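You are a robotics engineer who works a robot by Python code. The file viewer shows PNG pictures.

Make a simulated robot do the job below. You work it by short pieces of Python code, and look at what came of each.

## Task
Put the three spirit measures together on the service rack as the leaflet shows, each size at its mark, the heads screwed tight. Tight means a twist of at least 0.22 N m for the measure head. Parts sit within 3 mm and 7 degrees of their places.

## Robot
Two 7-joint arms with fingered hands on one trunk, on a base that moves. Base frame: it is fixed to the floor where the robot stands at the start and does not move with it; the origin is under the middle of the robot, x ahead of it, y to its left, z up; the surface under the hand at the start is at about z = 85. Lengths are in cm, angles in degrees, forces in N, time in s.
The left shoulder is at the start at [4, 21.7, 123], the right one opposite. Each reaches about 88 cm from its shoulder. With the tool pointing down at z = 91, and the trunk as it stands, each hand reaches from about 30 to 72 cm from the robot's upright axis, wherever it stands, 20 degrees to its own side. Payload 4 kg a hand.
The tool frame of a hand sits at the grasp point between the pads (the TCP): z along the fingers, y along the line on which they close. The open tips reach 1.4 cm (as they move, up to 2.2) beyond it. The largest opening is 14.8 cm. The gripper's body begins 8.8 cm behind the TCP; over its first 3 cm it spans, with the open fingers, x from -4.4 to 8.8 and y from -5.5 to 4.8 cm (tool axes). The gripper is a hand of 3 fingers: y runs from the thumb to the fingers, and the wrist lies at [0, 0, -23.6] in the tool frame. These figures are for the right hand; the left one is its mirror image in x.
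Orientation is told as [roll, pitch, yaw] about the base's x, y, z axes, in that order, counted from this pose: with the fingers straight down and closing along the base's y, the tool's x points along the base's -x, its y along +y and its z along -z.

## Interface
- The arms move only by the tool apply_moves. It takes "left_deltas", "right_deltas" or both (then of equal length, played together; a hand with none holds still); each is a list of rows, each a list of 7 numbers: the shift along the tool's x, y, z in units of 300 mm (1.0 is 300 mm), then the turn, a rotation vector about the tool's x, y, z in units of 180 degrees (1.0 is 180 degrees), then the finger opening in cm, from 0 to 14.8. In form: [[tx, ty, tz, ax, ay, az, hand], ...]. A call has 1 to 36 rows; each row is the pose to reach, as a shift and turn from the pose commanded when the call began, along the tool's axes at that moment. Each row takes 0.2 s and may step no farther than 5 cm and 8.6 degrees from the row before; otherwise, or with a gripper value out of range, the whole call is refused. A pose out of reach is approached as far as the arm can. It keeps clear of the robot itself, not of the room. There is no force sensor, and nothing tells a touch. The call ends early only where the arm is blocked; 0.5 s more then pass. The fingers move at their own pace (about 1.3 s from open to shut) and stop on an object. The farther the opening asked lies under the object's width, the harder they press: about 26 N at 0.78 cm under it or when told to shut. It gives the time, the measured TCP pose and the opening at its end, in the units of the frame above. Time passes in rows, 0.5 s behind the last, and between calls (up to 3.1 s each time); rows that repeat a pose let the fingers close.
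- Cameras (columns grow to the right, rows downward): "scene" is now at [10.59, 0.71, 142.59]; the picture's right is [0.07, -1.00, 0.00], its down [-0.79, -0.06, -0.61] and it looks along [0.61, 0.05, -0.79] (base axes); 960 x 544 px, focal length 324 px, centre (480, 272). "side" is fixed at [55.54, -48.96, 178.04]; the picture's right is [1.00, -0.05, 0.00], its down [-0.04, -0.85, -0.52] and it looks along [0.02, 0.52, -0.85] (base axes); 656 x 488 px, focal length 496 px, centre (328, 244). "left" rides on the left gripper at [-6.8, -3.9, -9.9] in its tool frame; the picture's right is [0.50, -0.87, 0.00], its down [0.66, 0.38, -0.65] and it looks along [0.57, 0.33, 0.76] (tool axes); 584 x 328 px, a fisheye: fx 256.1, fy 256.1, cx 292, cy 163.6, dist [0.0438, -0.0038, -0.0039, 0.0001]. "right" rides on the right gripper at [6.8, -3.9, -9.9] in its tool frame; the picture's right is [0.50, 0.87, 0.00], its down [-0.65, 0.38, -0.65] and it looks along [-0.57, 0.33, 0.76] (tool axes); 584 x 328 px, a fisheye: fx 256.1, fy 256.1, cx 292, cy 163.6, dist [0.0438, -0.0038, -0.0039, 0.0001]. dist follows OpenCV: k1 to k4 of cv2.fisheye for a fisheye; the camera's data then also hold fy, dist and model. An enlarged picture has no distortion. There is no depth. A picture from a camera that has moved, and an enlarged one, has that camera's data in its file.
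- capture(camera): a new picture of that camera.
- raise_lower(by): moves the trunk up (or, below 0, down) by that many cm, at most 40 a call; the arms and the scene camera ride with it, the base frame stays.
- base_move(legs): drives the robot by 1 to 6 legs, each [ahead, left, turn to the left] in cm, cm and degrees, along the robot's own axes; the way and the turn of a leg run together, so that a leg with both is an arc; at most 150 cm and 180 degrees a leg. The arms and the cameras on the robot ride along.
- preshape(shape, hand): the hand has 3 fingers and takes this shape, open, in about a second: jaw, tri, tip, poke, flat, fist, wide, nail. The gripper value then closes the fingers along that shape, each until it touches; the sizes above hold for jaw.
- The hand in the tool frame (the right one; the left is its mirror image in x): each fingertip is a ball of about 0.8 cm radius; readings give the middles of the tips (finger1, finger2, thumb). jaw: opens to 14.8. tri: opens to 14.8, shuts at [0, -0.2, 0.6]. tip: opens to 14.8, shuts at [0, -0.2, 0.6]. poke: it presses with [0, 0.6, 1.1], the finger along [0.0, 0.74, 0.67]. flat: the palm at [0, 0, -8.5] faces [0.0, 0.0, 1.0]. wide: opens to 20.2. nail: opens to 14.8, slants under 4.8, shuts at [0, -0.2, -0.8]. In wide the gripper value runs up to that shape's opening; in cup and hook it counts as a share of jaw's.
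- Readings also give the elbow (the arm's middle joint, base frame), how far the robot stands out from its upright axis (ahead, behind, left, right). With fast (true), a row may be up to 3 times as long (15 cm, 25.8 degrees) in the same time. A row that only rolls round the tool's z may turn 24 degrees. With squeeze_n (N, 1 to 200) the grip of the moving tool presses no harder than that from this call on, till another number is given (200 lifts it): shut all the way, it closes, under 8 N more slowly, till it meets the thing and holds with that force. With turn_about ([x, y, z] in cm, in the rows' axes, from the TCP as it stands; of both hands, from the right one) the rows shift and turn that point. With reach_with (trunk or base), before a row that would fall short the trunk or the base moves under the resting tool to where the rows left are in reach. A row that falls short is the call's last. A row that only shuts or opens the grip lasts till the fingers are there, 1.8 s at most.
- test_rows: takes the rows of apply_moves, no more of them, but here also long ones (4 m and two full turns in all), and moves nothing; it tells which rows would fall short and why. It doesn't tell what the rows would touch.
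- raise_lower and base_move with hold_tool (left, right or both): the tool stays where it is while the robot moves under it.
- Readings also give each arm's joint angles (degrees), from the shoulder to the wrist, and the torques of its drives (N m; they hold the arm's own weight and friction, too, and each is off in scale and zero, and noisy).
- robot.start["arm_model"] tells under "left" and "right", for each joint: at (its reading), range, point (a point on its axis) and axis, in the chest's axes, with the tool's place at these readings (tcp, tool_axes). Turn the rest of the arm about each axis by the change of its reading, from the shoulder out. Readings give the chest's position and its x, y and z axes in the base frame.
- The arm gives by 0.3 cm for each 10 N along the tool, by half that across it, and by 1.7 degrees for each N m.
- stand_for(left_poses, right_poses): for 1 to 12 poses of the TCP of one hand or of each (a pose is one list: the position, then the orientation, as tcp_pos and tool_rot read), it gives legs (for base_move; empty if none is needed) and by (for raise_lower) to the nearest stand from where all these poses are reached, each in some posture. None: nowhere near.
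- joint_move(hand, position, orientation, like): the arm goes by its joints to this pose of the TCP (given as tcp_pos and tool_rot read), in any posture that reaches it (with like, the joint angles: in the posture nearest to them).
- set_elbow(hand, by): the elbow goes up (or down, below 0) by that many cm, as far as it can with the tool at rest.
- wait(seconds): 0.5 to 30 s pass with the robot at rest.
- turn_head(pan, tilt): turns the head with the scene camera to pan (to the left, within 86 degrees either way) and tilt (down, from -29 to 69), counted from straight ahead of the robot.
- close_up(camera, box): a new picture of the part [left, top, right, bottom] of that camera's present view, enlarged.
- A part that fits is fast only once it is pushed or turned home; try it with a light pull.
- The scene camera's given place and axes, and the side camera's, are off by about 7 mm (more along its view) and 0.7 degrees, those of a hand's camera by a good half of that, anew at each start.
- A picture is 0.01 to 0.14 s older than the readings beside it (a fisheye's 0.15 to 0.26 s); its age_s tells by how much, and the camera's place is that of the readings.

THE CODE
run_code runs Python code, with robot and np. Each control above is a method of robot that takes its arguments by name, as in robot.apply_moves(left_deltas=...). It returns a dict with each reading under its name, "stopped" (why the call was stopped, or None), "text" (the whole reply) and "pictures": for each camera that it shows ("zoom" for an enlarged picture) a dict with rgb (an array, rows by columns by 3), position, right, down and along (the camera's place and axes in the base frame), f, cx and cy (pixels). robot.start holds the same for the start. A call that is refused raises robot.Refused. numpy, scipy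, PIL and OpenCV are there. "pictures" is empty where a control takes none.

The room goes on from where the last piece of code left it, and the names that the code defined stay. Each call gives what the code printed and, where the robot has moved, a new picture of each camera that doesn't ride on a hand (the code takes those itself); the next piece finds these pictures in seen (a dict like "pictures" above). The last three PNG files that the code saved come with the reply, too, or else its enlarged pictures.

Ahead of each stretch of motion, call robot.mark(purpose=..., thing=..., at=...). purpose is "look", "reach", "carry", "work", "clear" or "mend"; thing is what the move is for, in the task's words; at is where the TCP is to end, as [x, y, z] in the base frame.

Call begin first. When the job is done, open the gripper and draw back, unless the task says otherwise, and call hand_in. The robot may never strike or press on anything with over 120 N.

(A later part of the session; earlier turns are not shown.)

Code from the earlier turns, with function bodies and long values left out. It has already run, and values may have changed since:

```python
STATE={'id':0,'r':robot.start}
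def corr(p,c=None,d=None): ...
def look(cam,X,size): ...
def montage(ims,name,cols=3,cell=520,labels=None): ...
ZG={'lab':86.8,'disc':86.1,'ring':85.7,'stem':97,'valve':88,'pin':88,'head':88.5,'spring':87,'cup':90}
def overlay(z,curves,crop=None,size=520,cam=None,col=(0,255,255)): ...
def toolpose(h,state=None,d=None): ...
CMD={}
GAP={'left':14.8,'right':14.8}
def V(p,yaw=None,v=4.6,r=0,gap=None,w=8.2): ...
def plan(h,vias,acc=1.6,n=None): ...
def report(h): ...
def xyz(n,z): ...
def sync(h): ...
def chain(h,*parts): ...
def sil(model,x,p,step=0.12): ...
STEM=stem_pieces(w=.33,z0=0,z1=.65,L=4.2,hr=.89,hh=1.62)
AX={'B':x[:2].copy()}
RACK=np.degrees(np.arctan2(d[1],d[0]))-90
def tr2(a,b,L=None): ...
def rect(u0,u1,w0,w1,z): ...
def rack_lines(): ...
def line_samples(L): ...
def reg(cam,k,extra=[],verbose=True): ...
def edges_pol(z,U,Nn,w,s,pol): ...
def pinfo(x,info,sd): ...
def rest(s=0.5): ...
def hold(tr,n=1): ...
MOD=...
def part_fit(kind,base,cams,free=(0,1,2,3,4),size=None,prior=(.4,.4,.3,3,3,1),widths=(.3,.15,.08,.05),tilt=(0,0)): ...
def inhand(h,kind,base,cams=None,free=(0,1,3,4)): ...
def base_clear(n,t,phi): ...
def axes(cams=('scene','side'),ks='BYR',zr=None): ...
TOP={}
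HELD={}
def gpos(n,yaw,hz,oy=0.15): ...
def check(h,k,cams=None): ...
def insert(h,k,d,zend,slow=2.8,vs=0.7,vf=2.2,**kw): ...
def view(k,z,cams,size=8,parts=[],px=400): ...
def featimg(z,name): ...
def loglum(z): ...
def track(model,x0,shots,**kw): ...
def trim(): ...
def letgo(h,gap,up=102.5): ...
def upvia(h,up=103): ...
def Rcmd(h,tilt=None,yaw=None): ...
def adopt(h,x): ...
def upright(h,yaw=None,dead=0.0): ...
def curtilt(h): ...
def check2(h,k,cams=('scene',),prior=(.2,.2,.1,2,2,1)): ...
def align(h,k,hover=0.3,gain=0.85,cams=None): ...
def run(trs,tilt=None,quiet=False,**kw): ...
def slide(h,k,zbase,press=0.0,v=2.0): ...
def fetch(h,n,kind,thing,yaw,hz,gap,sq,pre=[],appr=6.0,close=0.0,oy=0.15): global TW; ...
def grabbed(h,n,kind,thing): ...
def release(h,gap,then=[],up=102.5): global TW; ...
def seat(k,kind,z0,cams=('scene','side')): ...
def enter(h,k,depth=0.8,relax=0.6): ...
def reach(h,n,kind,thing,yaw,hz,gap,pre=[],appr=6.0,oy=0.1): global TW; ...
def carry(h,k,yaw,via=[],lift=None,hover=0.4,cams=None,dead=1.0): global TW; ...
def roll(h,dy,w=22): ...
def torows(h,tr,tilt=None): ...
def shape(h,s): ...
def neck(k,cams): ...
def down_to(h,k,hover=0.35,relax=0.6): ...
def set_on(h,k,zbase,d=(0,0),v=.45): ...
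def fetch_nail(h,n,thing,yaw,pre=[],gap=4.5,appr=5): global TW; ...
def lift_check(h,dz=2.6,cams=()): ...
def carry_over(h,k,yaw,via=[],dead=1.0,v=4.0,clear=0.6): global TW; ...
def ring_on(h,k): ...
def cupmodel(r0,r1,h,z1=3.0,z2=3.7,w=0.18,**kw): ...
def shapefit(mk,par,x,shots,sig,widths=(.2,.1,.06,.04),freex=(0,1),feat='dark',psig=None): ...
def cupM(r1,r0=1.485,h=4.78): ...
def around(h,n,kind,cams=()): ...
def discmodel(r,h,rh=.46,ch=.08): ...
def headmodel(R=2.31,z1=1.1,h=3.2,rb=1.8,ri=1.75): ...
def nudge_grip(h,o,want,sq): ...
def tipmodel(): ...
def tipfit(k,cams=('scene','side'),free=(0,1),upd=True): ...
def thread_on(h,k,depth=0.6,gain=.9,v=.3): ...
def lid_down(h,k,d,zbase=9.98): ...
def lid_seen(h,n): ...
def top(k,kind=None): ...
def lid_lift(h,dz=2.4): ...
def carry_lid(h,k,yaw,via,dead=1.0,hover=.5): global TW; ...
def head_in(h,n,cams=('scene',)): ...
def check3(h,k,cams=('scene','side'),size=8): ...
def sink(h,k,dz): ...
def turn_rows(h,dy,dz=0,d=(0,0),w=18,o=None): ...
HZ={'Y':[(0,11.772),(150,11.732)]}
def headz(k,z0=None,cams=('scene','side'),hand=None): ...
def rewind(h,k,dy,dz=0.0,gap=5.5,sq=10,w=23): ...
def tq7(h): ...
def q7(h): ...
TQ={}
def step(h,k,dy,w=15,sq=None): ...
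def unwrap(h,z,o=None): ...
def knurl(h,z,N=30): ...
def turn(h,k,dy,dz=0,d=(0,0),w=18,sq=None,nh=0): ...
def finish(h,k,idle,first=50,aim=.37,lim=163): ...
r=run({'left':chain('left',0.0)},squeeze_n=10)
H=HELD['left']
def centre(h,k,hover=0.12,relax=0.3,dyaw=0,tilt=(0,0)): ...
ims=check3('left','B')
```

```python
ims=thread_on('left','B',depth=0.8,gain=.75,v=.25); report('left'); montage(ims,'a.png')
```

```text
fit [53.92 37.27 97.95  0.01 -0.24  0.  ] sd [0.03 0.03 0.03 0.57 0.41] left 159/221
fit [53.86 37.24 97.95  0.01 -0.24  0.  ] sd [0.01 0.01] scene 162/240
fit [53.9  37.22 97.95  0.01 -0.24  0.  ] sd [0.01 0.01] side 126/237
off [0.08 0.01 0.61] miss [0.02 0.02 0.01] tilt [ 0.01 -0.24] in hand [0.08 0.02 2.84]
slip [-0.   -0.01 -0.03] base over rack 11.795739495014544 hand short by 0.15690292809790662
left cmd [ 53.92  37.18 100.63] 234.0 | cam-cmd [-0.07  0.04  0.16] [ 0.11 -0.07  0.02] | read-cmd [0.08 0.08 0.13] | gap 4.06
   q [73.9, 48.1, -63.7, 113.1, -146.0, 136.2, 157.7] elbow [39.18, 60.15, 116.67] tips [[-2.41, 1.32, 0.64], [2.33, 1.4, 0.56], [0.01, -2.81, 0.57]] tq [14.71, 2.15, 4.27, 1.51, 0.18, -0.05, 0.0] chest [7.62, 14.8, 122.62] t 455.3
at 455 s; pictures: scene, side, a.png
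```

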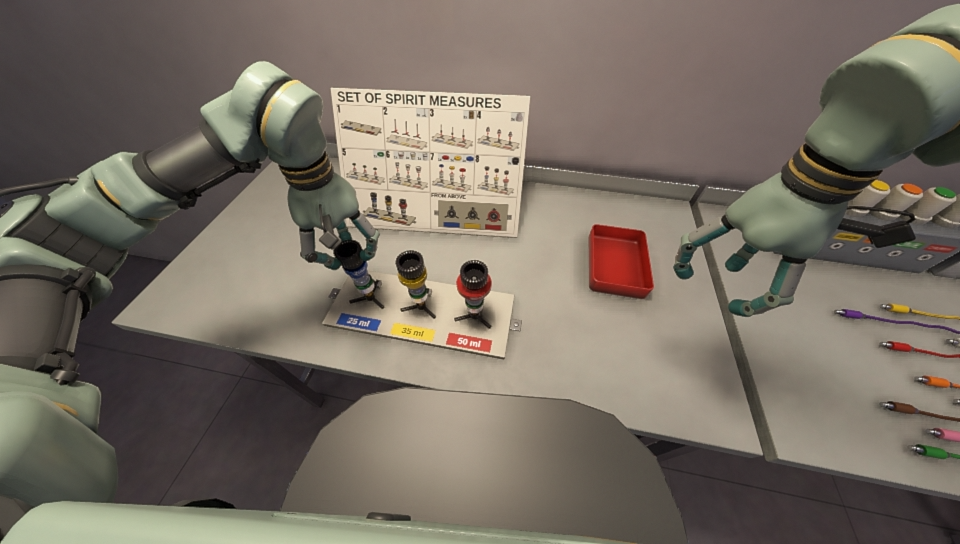

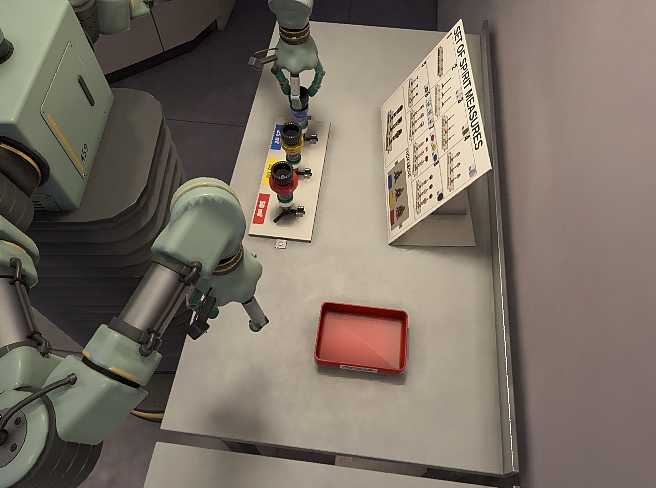

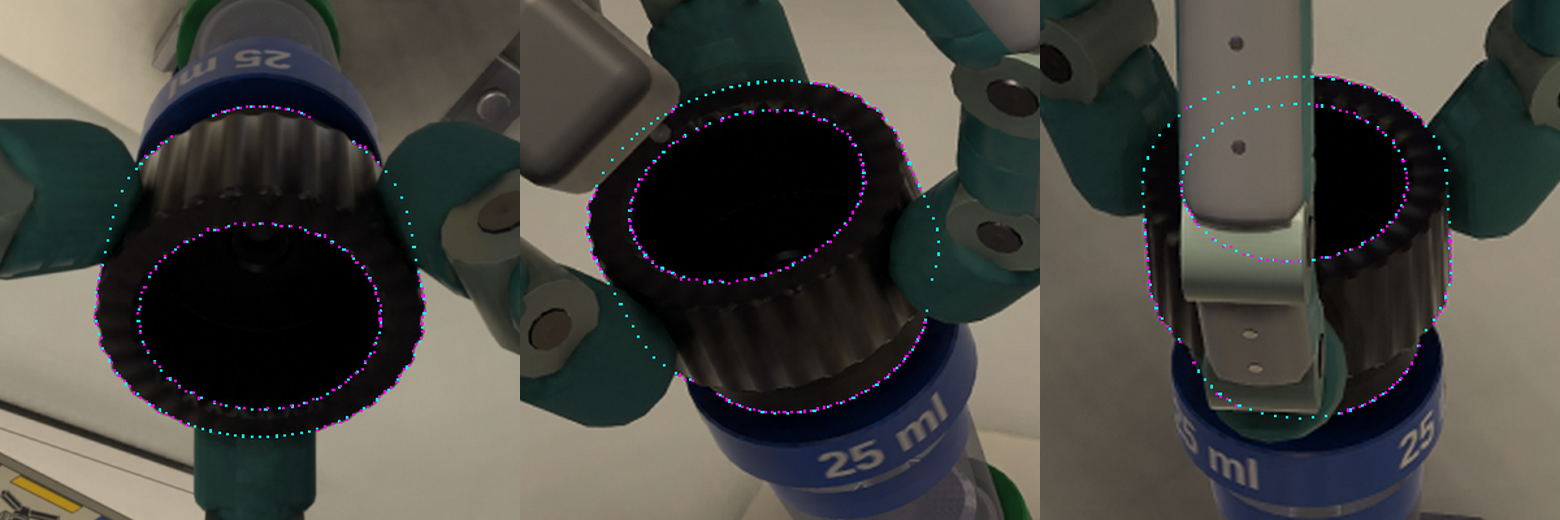

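```python
HZ['B']=[(0,11.796)]
t=robot.test_rows(left_deltas=torows('left',turn_rows('left',-337)))['text']; print(t[:120])
if 'short' not in t:
    turn('left','B',-337,dz=.11,d=(.03,0),w=20); reg('scene','B',verbose=False); z,ims=headz('B'); print(TQ['B']); montage(ims,'a.png',cols=2)
```

```text
every row is in reach
left fingertips at the last pose, as now bent (base frame): [[54.7, 34.7, 100.0], [55.9, 39.3, 100
left cmd [ 53.98  37.16 100.52] -103.0 | cam-cmd [-0.02  0.1   0.05] [-0.24  0.02  0.21] | read-cmd [0.04 0.15 0.12] | gap 4.06
   q [107.6, 48.8, -111.2, 112.4, -110.4, 94.0, -157.3] elbow [38.78, 60.65, 129.64] tips [[-2.3, 1.3, 0.59], [2.33, 1.4, 0.56], [0.01, -2.81, 0.57]] tq [14.56, -4.03, 4.56, -0.19, 0.05, -0.47, -0.09] chest [7.58, 14.76, 122.55] t 459.6
fit [53.97 37.31 97.82  0.    0.    0.  ] sd [0.01 0.01 0.01] scene 172/240 side 130/237
B head base over rack 11.687 xy off [-0.01  0.04]
[(337, -0.09)]
at 460 s; pictures: scene, side, a.png
```

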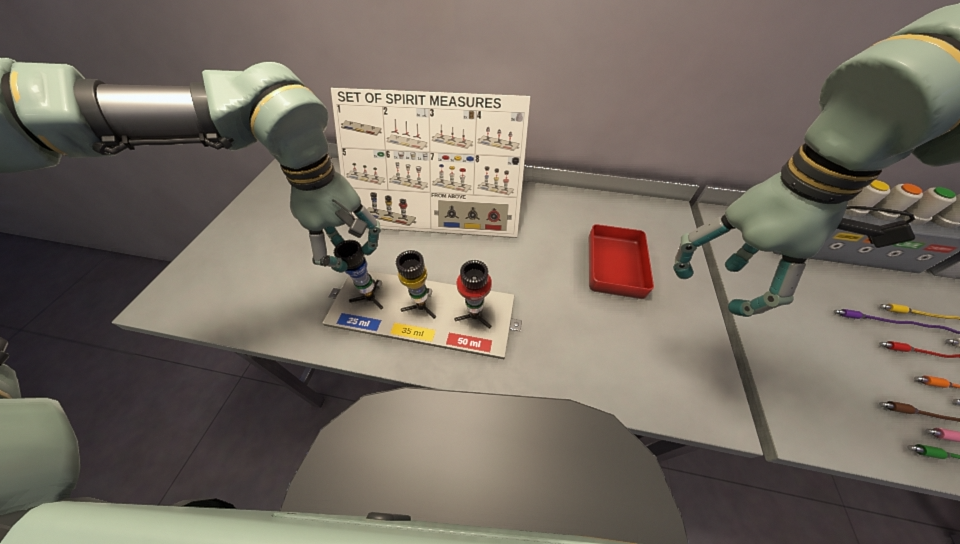

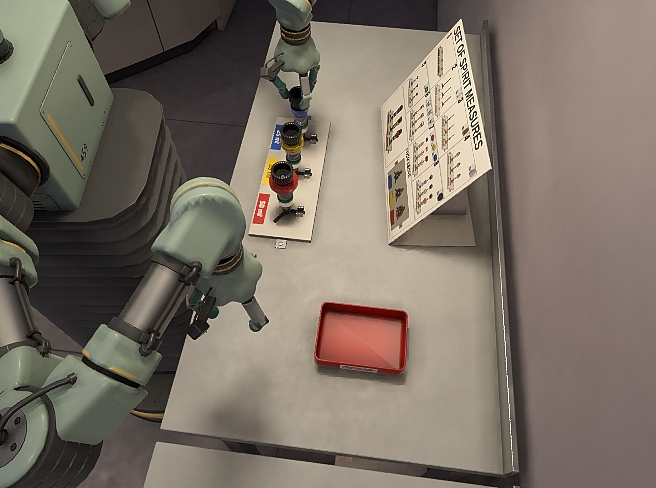

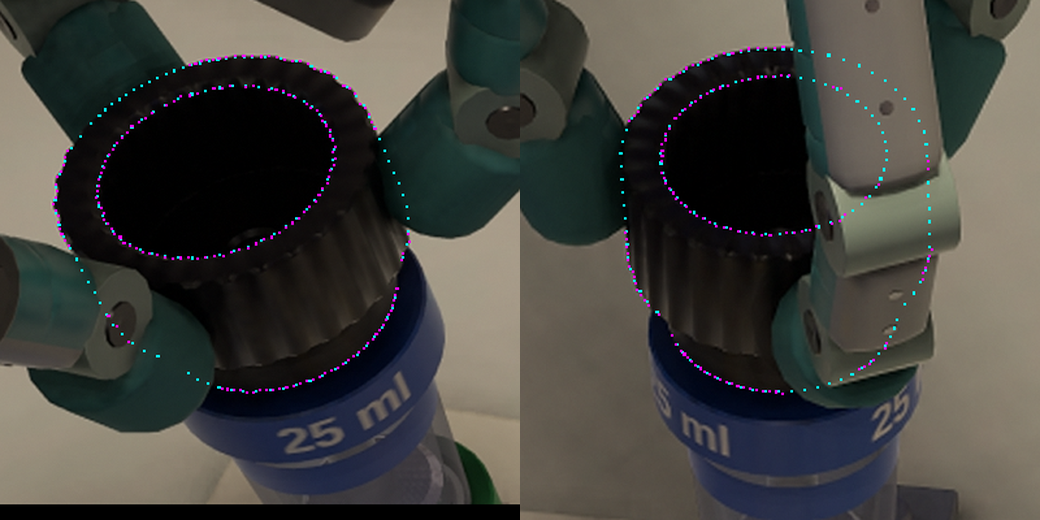

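```python
HZ['B'][-1]=(337,11.687); ims=[]; IDLE=[]
for i in range(2):
    i1=rewind('left','B',337,dz=0.0); IDLE.append(tq7('left'))
    if np.hypot(*HELD['left']['o'][:2])>.4 or not 2.1<HELD['left']['o'][2]<3.1: print('grip off'); ims+=i1; break
    z0=HZ['B'][-1][1]; turn('left','B',-337,dz=.115,w=22); reg('scene','B',verbose=False); z,i2=headz('B'); ims+=i1+i2; HZ['B'][-1]=(HZ['B'][-1][0],round(z,3))
    if tq7('left')<-.2 or not .05<z0-z<.2: break
print(HZ['B'],TQ['B'],IDLE); montage(ims,'a.png')
```

```text
left cmd [ 53.95  37.18 100.52] 234.0 | cam-cmd [-0.08  0.26  0.08] [-0.05  0.07 -0.07] | read-cmd [ 0.17  0.14 -0.1 ] | gap 4.19
   q [74.0, 48.1, -64.3, 112.8, -145.6, 135.5, 157.9] elbow [39.43, 60.15, 116.71] tips [[-2.45, 1.49, 0.49], [2.49, 1.4, 0.66], [0.0, -2.86, 0.58]] tq [15.15, 1.14, 5.35, 1.41, 0.03, -0.26, -0.02] chest [7.7, 14.77, 122.71] t 465.6
fit [53.95 37.5  97.87  0.02 -0.33  0.  ] sd [0.03 0.03 0.03 0.56 0.43] left 165/221
in hand [0.09 0.02 2.73]
left cmd [ 53.98  37.15 100.41] -103.0 | cam-cmd [-0.19  0.25 -0.05] [ 0.22 -0.11  0.08] | read-cmd [0.01 0.19 0.09] | gap 4.24
   q [107.4, 49.1, -111.3, 112.8, -110.5, 93.4, -156.9] elbow [38.83, 60.46, 129.6] tips [[-2.45, 1.49, 0.49], [2.49, 1.4, 0.66], [-0.02, -2.75, 0.6]] tq [16.63, -2.67, 6.53, 0.62, 0.02, -0.35, 0.0] chest [7.7, 14.79, 122.71] t 469.9
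fit [53.95 37.27 97.73  0.    0.    0.  ] sd [0.01 0.01 0.01] scene 172/240 side 127/237
B head base over rack 11.601 xy off [-0.04  0.  ]
left cmd [ 53.95  37.18 100.41] 234.0 | cam-cmd [-0.06  0.19 -0.18] [0.03 0.09 0.04] | read-cmd [ 0.11  0.18 -0.15] | gap 4.13
   q [74.1, 48.2, -64.7, 112.9, -145.4, 134.9, 158.4] elbow [39.55, 60.29, 116.54] tips [[-2.45, 1.49, 0.49], [2.49, 1.4, 0.66], [-0.02, -2.75, 0.6]] tq [15.28, 1.31, 5.3, 2.0, 0.09, -0.16, 0.06] chest [7.7, 14.78, 122.71] t 476.0
fit [53.98 37.42 97.53  0.01 -0.56  0.  ] sd [0.03 0.03 0.03 0.56 0.45] left 158/221
in hand [0.09 0.04 2.7 ]
left cmd [ 53.98  37.15 100.29] -103.0 | cam-cmd [ 0.09  0.16 -0.07] [-0.06 -0.06  0.04] | read-cmd [0.1  0.15 0.08] | gap 4.08
   q [107.4, 48.8, -111.6, 112.6, -110.5, 93.2, -156.9] elbow [38.94, 60.43, 129.64] tips [[-2.38, 1.43, 0.51], [2.49, 1.4, 0.66], [-0.02, -2.75, 0.6]] tq [15.47, -3.15, 5.67, 1.44, -0.05, -0.42, -0.07] chest [7.7, 14.78, 122.71] t 480.2
fit [54.02 37.25 97.58  0.    0.    0.  ] sd [0.01 0.01 0.01] scene 168/240 side 120/237
B head base over rack 11.447 xy off [ 0.04 -0.02]
[(0, 11.796), (337, 11.687), (674, np.float64(11.601)), (1011, np.float64(11.447))] [(337, -0.09), (674, 0.0), (1011, -0.07)] [-0.02, 0.06]
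at 480 s; pictures: scene, side, a.png
```

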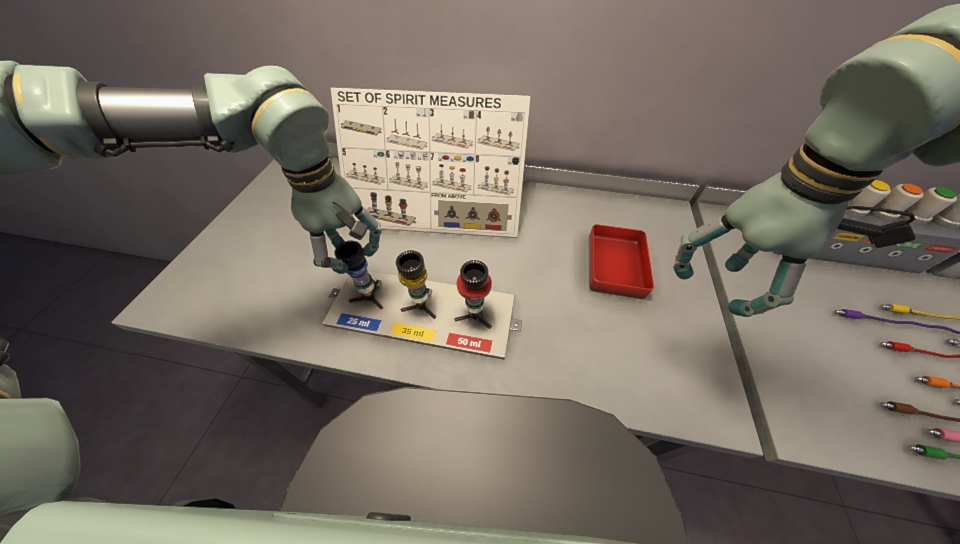

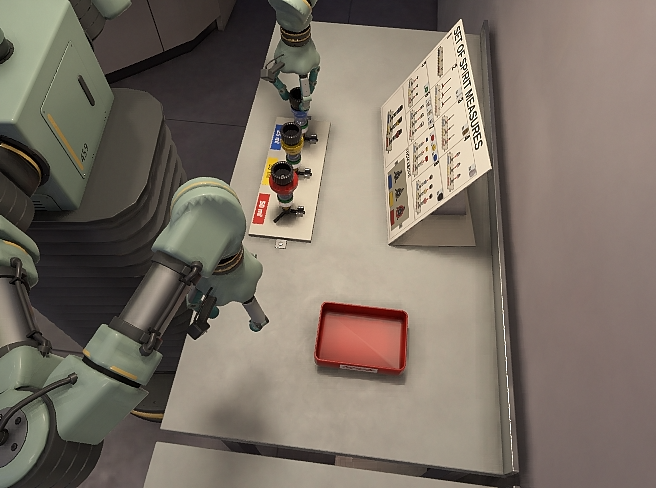

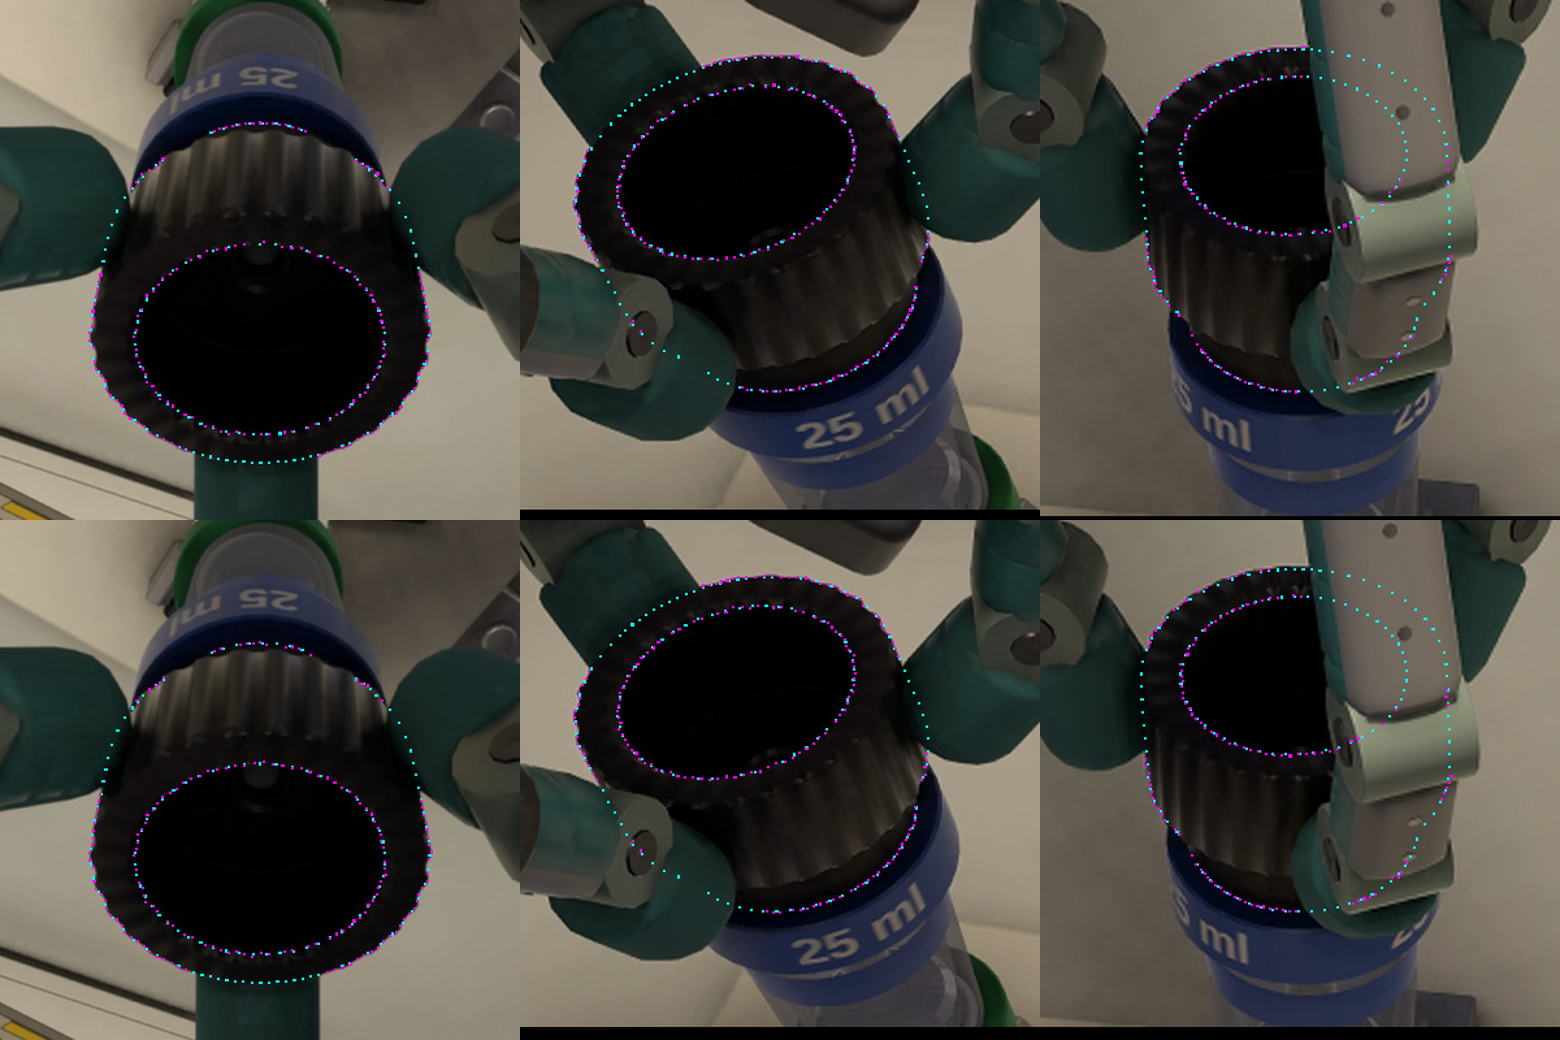

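```python
rewind('left','B',290,dz=0.03,sq=10); print('idle',tq7('left'))
KN=[look('left',np.r_[TOP['B'][:2],99.5],8)]; print(knurl('left',KN[-1],28)[0])
t=step('left','B',-185,w=20); KN.append(look('left',np.r_[TOP['B'][:2],99.5],8)); print(knurl('left',KN[-1],28)[0])
T=max(0,-.05-t); first=float(np.clip((.36-T)/.0045,10,55))
if T<.34: finish('left','B',-.05,first=first,aim=.38)
reg('scene','B',verbose=False); z,ims=headz('B',11.37); montage(ims+KN[-2:],'a.png',cols=4,cell=400)
```

```text
left cmd [ 53.94  37.26 100.32] 187.0 | cam-cmd [ 0.01  0.25 -0.07] [ 0.09  0.04 -0.08] | read-cmd [ 0.07  0.17 -0.1 ] | gap 4.2
   q [79.5, 49.9, -72.6, 112.9, -137.3, 125.8, 117.5] elbow [39.21, 61.01, 119.03] tips [[-2.51, 1.42, 0.51], [2.42, 1.38, 0.62], [-0.01, -2.9, 0.5]] tq [15.44, 0.9, 6.04, 2.13, 0.01, -0.23, -0.01] chest [7.71, 14.78, 122.71] t 485.8
fit [53.94 37.48 97.58 -0.1  -0.2   0.  ] sd [0.03 0.03 0.03 0.57 0.46] left 156/220
in hand [-0.02  0.02  2.67]
idle -0.01
[6.02, 0.107, -1.03, 0.026]
turned 1196 tq7 -0.24 q7 -54.7 gap 4.13 tips [[-2.31, 1.52], [2.45, 1.14], [0.03, -2.77]]
[-0.42, 0.117, 5.18, 0.057]
turned 1233.7777777777778 tq7 -0.28 q7 -90.8 gap 4.11 tips [[-2.42, 1.47], [2.44, 1.25], [0.0, -2.84]]
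[2.08, 0.125, -4.7, 0.061]
turned 1273.251461988304 tq7 -0.65 q7 -128.3 gap 4.11 tips [[-2.28, 1.55], [2.43, 1.21], [0.0, -2.85]]
[-2.04, 0.109, 3.79, 0.049]
[(337, -0.09), (674, 0.0), (1011, -0.07), (1196, -0.24), (1233.7777777777778, -0.28), (1273.251461988304, -0.65)]
fit [53.86 37.25 97.54  0.    0.    0.  ] sd [0.01 0.01 0.01] scene 114/240 side 173/237
B head base over rack 11.406 xy off [-0.12 -0.03]
at 492 s; pictures: scene, side, a.png
```

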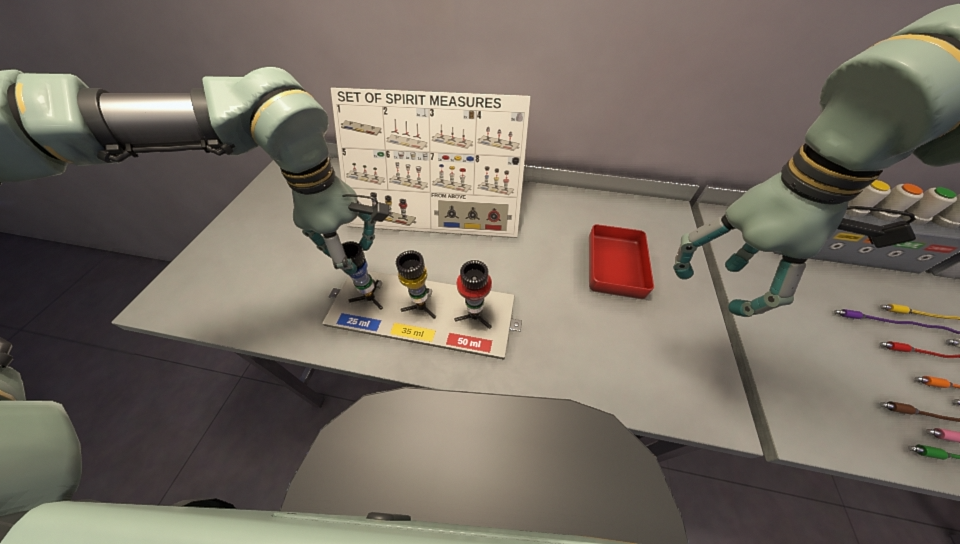

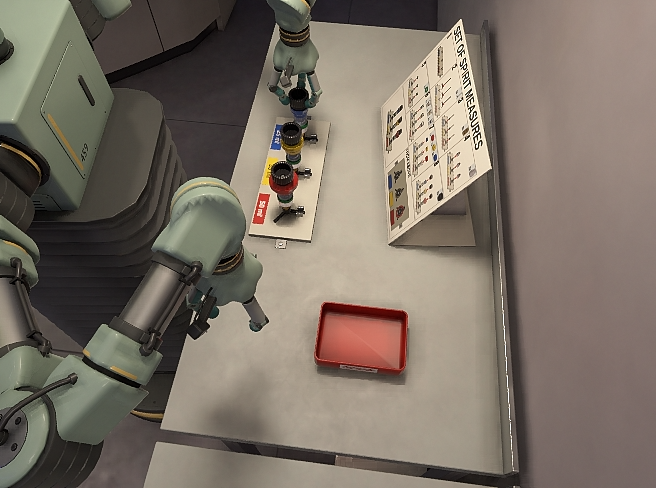

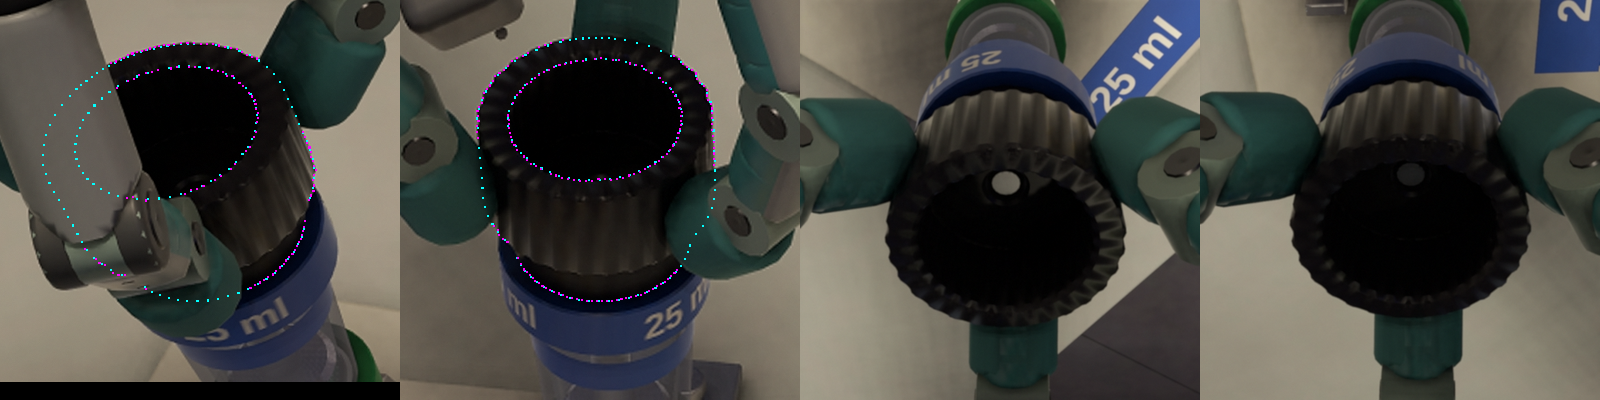

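```python
release('left',6.4,then=[V([43,51,109],-35,v=4.0)],up=105.6); report('left'); print('idle now',tq7('left'))
ims=[]
for c in ('scene','side'):
    for k in 'BYR':
        X=np.r_[AX[k],ZG['lab']+7]; ims.append(overlay(look(c,X,18),[],crop=(X,17),size=520))
montage(ims,'a.png')
```

```text
left cmd [ 43.  51. 109.] -35.0 | cam-cmd [0.31 0.25 0.06] [-0.04 -0.19  0.26] | read-cmd [0.28 0.14 0.13] | gap 6.33
   q [125.5, 77.6, -109.1, 125.8, -116.5, 121.3, -115.2] elbow [23.46, 70.84, 128.02] tips [[-3.36, 2.09, 0.64], [3.52, 2.06, 0.6], [0.01, -4.0, 0.65]] tq [9.09, -8.65, 5.22, 0.71, -0.09, -0.31, 0.0] chest [7.68, 14.87, 122.68] t 495.3
idle now 0.0
at 495 s; pictures: scene, side, a.png
```

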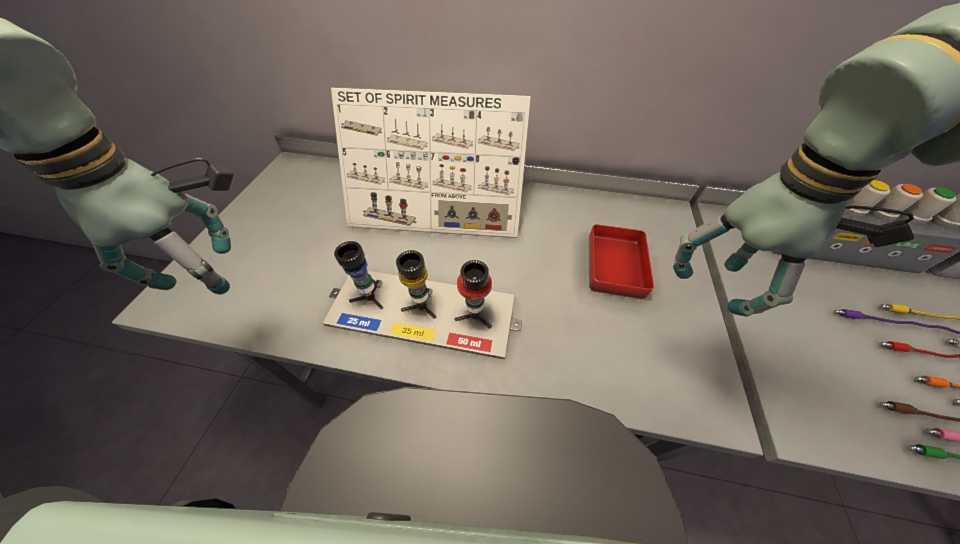

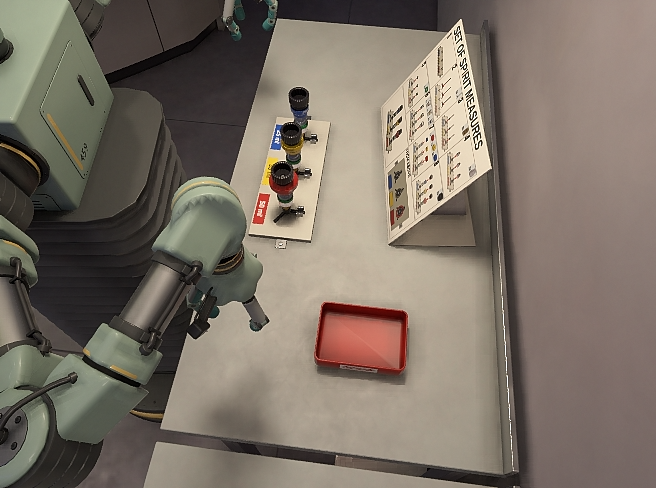

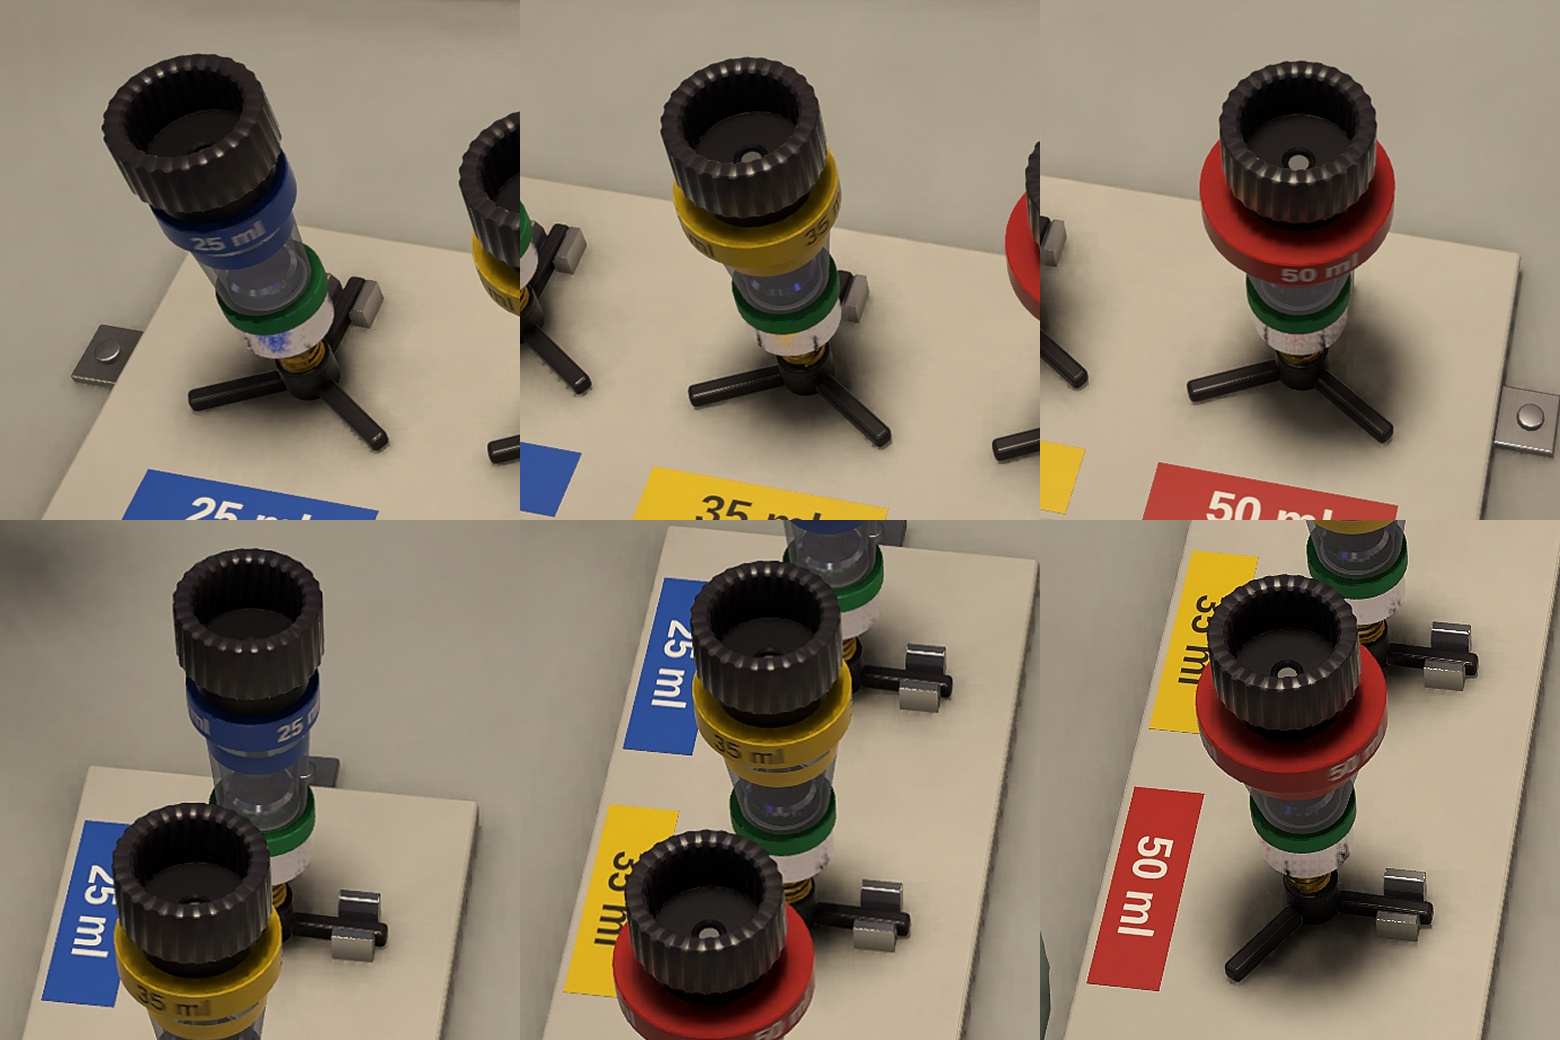

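```python
reg('scene','Y'); reg('side','Y'); ims=[]
for k in 'BYR':
    f=np.r_[AX[k],ZG['lab']]; sh=[look(c,f+[0,0,1],11) for c in ('scene','side')]
    x,info,sd=track(STEM,[*f,0,0,RACK],sh,free=(0,1,2,5),widths=(.15,.08,.05),zr=(-1,2)); print(k,'foot - pin',x[:3]-xyz('pin'+k,ZG['lab']),'yaw - rack',round(x[5]-RACK,1),[(i['n'],i['of']) for i in info])
    seat(k,'head',11.37,('scene','side'))
    for kind,z0 in (('disc'+k,10.26),('cup'+k,5.94),('ring',5.23),('valve',3.63)):
        x,info=part_fit(kind,np.r_[AX[k],ZG['lab']+z0],('scene','side'),free=(0,1,2),prior=(.15,.15,.15,2,2,1),widths=(.12,.07,.04)); print('   ',k,kind,'z',round(x[2]-ZG['lab'],2),'xy',x[:2]-AX[k])
for c in ('scene','side'):
    for k in 'BYR':
        X=np.r_[AX[k],ZG['lab']+8]; z=look(c,X,15); p=corr(z); cur=[]
        for kind,z0 in (('head',11.37),('disc'+k,10.26),('cup'+k,5.94),('ring',5.23),('valve',3.63)):
            m=dict(MOD[kind]); m['c']=[]; x=np.r_[AX[k],ZG['lab']+z0,0,0,0]; Q,_=sil(m,x,p,.2); cur.append(Q+x[:3])
        ims.append(overlay(z,cur,crop=(X,14),size=520))
montage(ims,'a.png')
```

```text
reg scene [ 0.01 -0.01  0.02] [-0.02 -0.01 -0.  ] ['29/56', '31/56', '14/56', '72/72', '72/72', '72/72']
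reg side [-0.    0.    0.02] [-0.   -0.01  0.  ] ['44/56', '48/56', '42/56', '56/72', '56/72', '72/72']
B foot - pin [ 0.01  0.1  -0.01] yaw - rack -2.5 [(118, 189), (54, 174)]
fit [53.93 37.38 97.5   0.45 -0.21  0.  ] sd [0.01 0.01 0.01 0.25 0.25] scene 231/240 side 227/237
SEAT B head z 11.37 xy off [-0.05  0.12] tilt [ 0.45 -0.21]
fit [53.94 37.34 96.36  0.    0.    0.  ] sd [0.01 0.01 0.01] scene 95/148 side 93/151
    B discB z 10.23 xy [-0.04  0.09]
fit [54.02 37.42 92.06  0.    0.    0.  ] sd [0.01 0.01 0.01] scene 229/502 side 249/503
    B cupB z 5.93 xy [0.03 0.16]
fit [54.   37.29 91.32  0.    0.    0.  ] sd [0.01 0.01 0.02] scene 108/162 side 68/154
    B ring z 5.19 xy [0.02 0.03]
fit [53.98 37.35 89.75  0.    0.    0.  ] sd [0.01 0.01 0.02] scene 74/133 side 54/133
    B valve z 3.62 xy [-0.01  0.1 ]
Y foot - pin [ 0.03  0.08 -0.  ] yaw - rack -2.4 [(130, 188), (40, 170)]
fit [52.04 26.55 97.5   0.54 -0.29  0.  ] sd [0.01 0.01 0.01 0.27 0.27] scene 215/229 side 223/235
SEAT Y head z 11.37 xy off [-0.03  0.08] tilt [ 0.54 -0.29]
fit [52.06 26.61 96.36  0.    0.    0.  ] sd [0.01 0.01 0.01] scene 121/165 side 110/161
    Y discY z 10.22 xy [-0.01  0.14]
fit [52.15 26.53 92.09  0.    0.    0.  ] sd [0.   0.01 0.01] scene 325/581 side 317/581
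    Y cupY z 5.96 xy [0.08 0.06]
fit [52.09 26.52 91.32  0.    0.    0.  ] sd [0.01 0.01 0.01] scene 101/159 side 103/154
    Y ring z 5.19 xy [0.02 0.05]
fit [52.09 26.52 89.75  0.    0.    0.  ] sd [0.01 0.01 0.02] scene 71/130 side 64/133
    Y valve z 3.61 xy [0.02 0.05]
R foot - pin [0.01 0.07 0.01] yaw - rack -2.6 [(128, 183), (109, 171)]
fit [50.1  15.71 97.49  0.25 -0.1   0.  ] sd [0.01 0.01 0.01 0.3  0.29] scene 206/225 side 205/229
SEAT R head z 11.36 xy off [-0.02  0.01] tilt [ 0.25 -0.1 ]
fit [50.13 15.76 96.37  0.    0.    0.  ] sd [0.01 0.01 0.01] scene 145/202 side 134/194
    R discR z 10.24 xy [0.02 0.07]
fit [50.17 15.78 92.07  0.    0.    0.  ] sd [0.   0.   0.01] scene 369/681 side 368/685
    R cupR z 5.94 xy [0.06 0.08]
fit [50.13 15.78 91.32  0.    0.    0.  ] sd [0.01 0.01 0.01] scene 100/154 side 101/153
    R ring z 5.19 xy [0.01 0.09]
fit [50.11 15.75 89.74  0.    0.    0.  ] sd [0.01 0.01 0.02] scene 70/128 side 91/130
    R valve z 3.61 xy [-0.    0.05]
at 495 s; pictures: a.png
```

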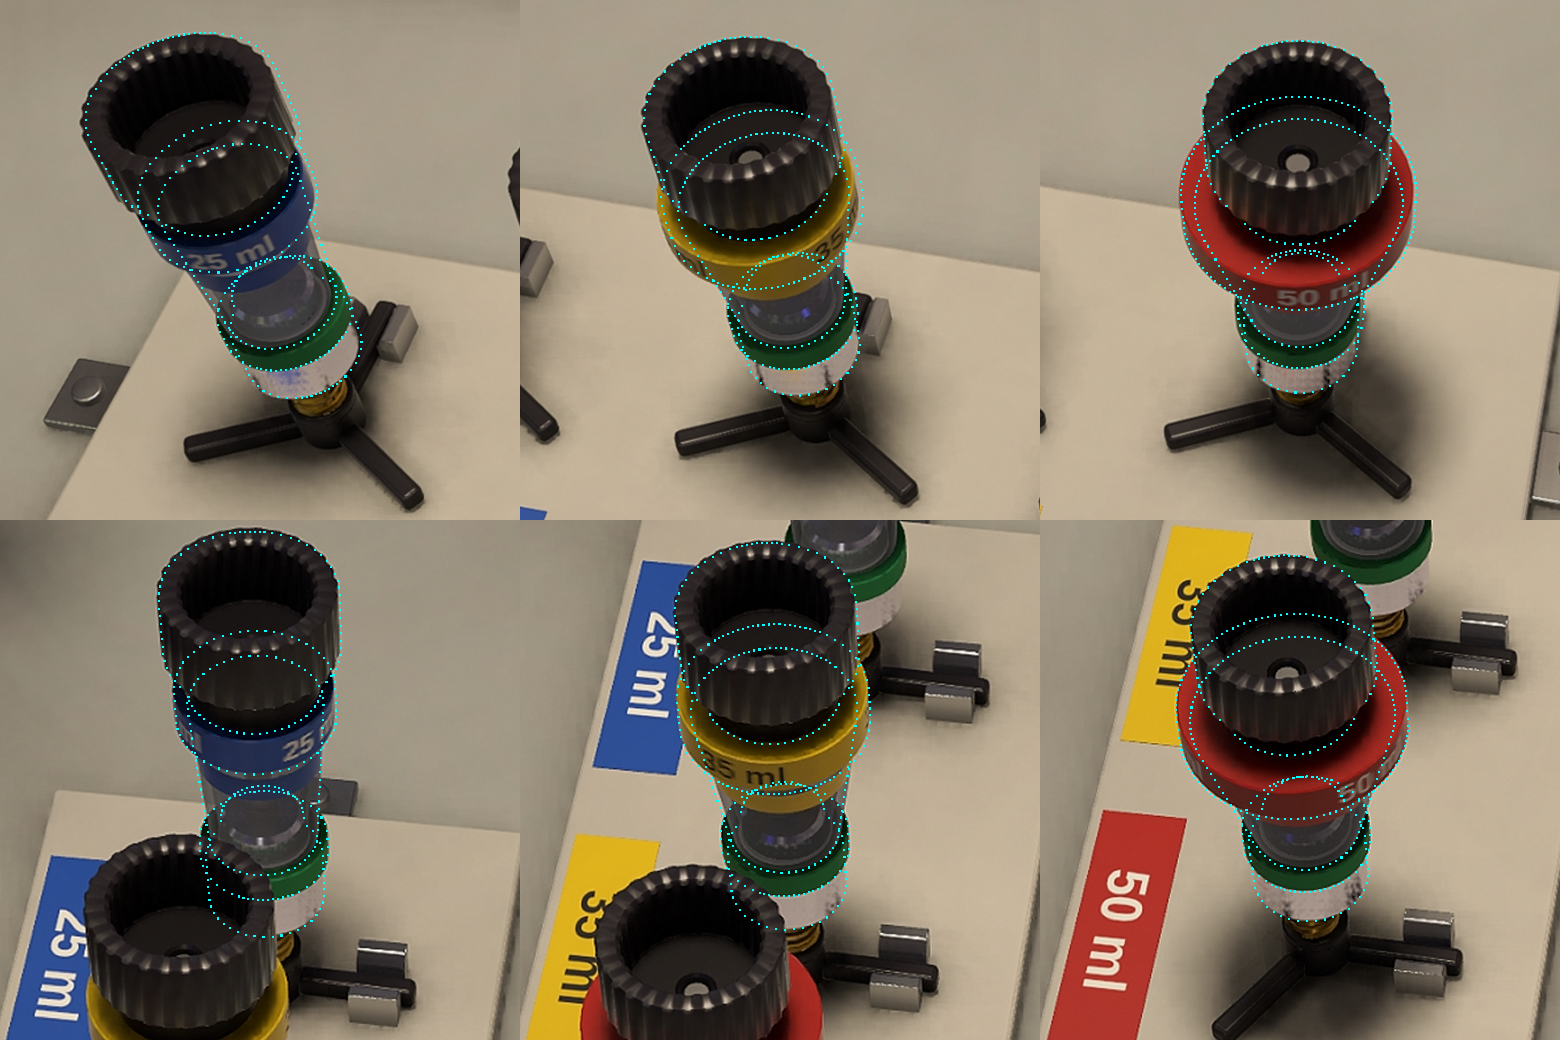

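Request:
hand_in()

```text
Handed in.
```

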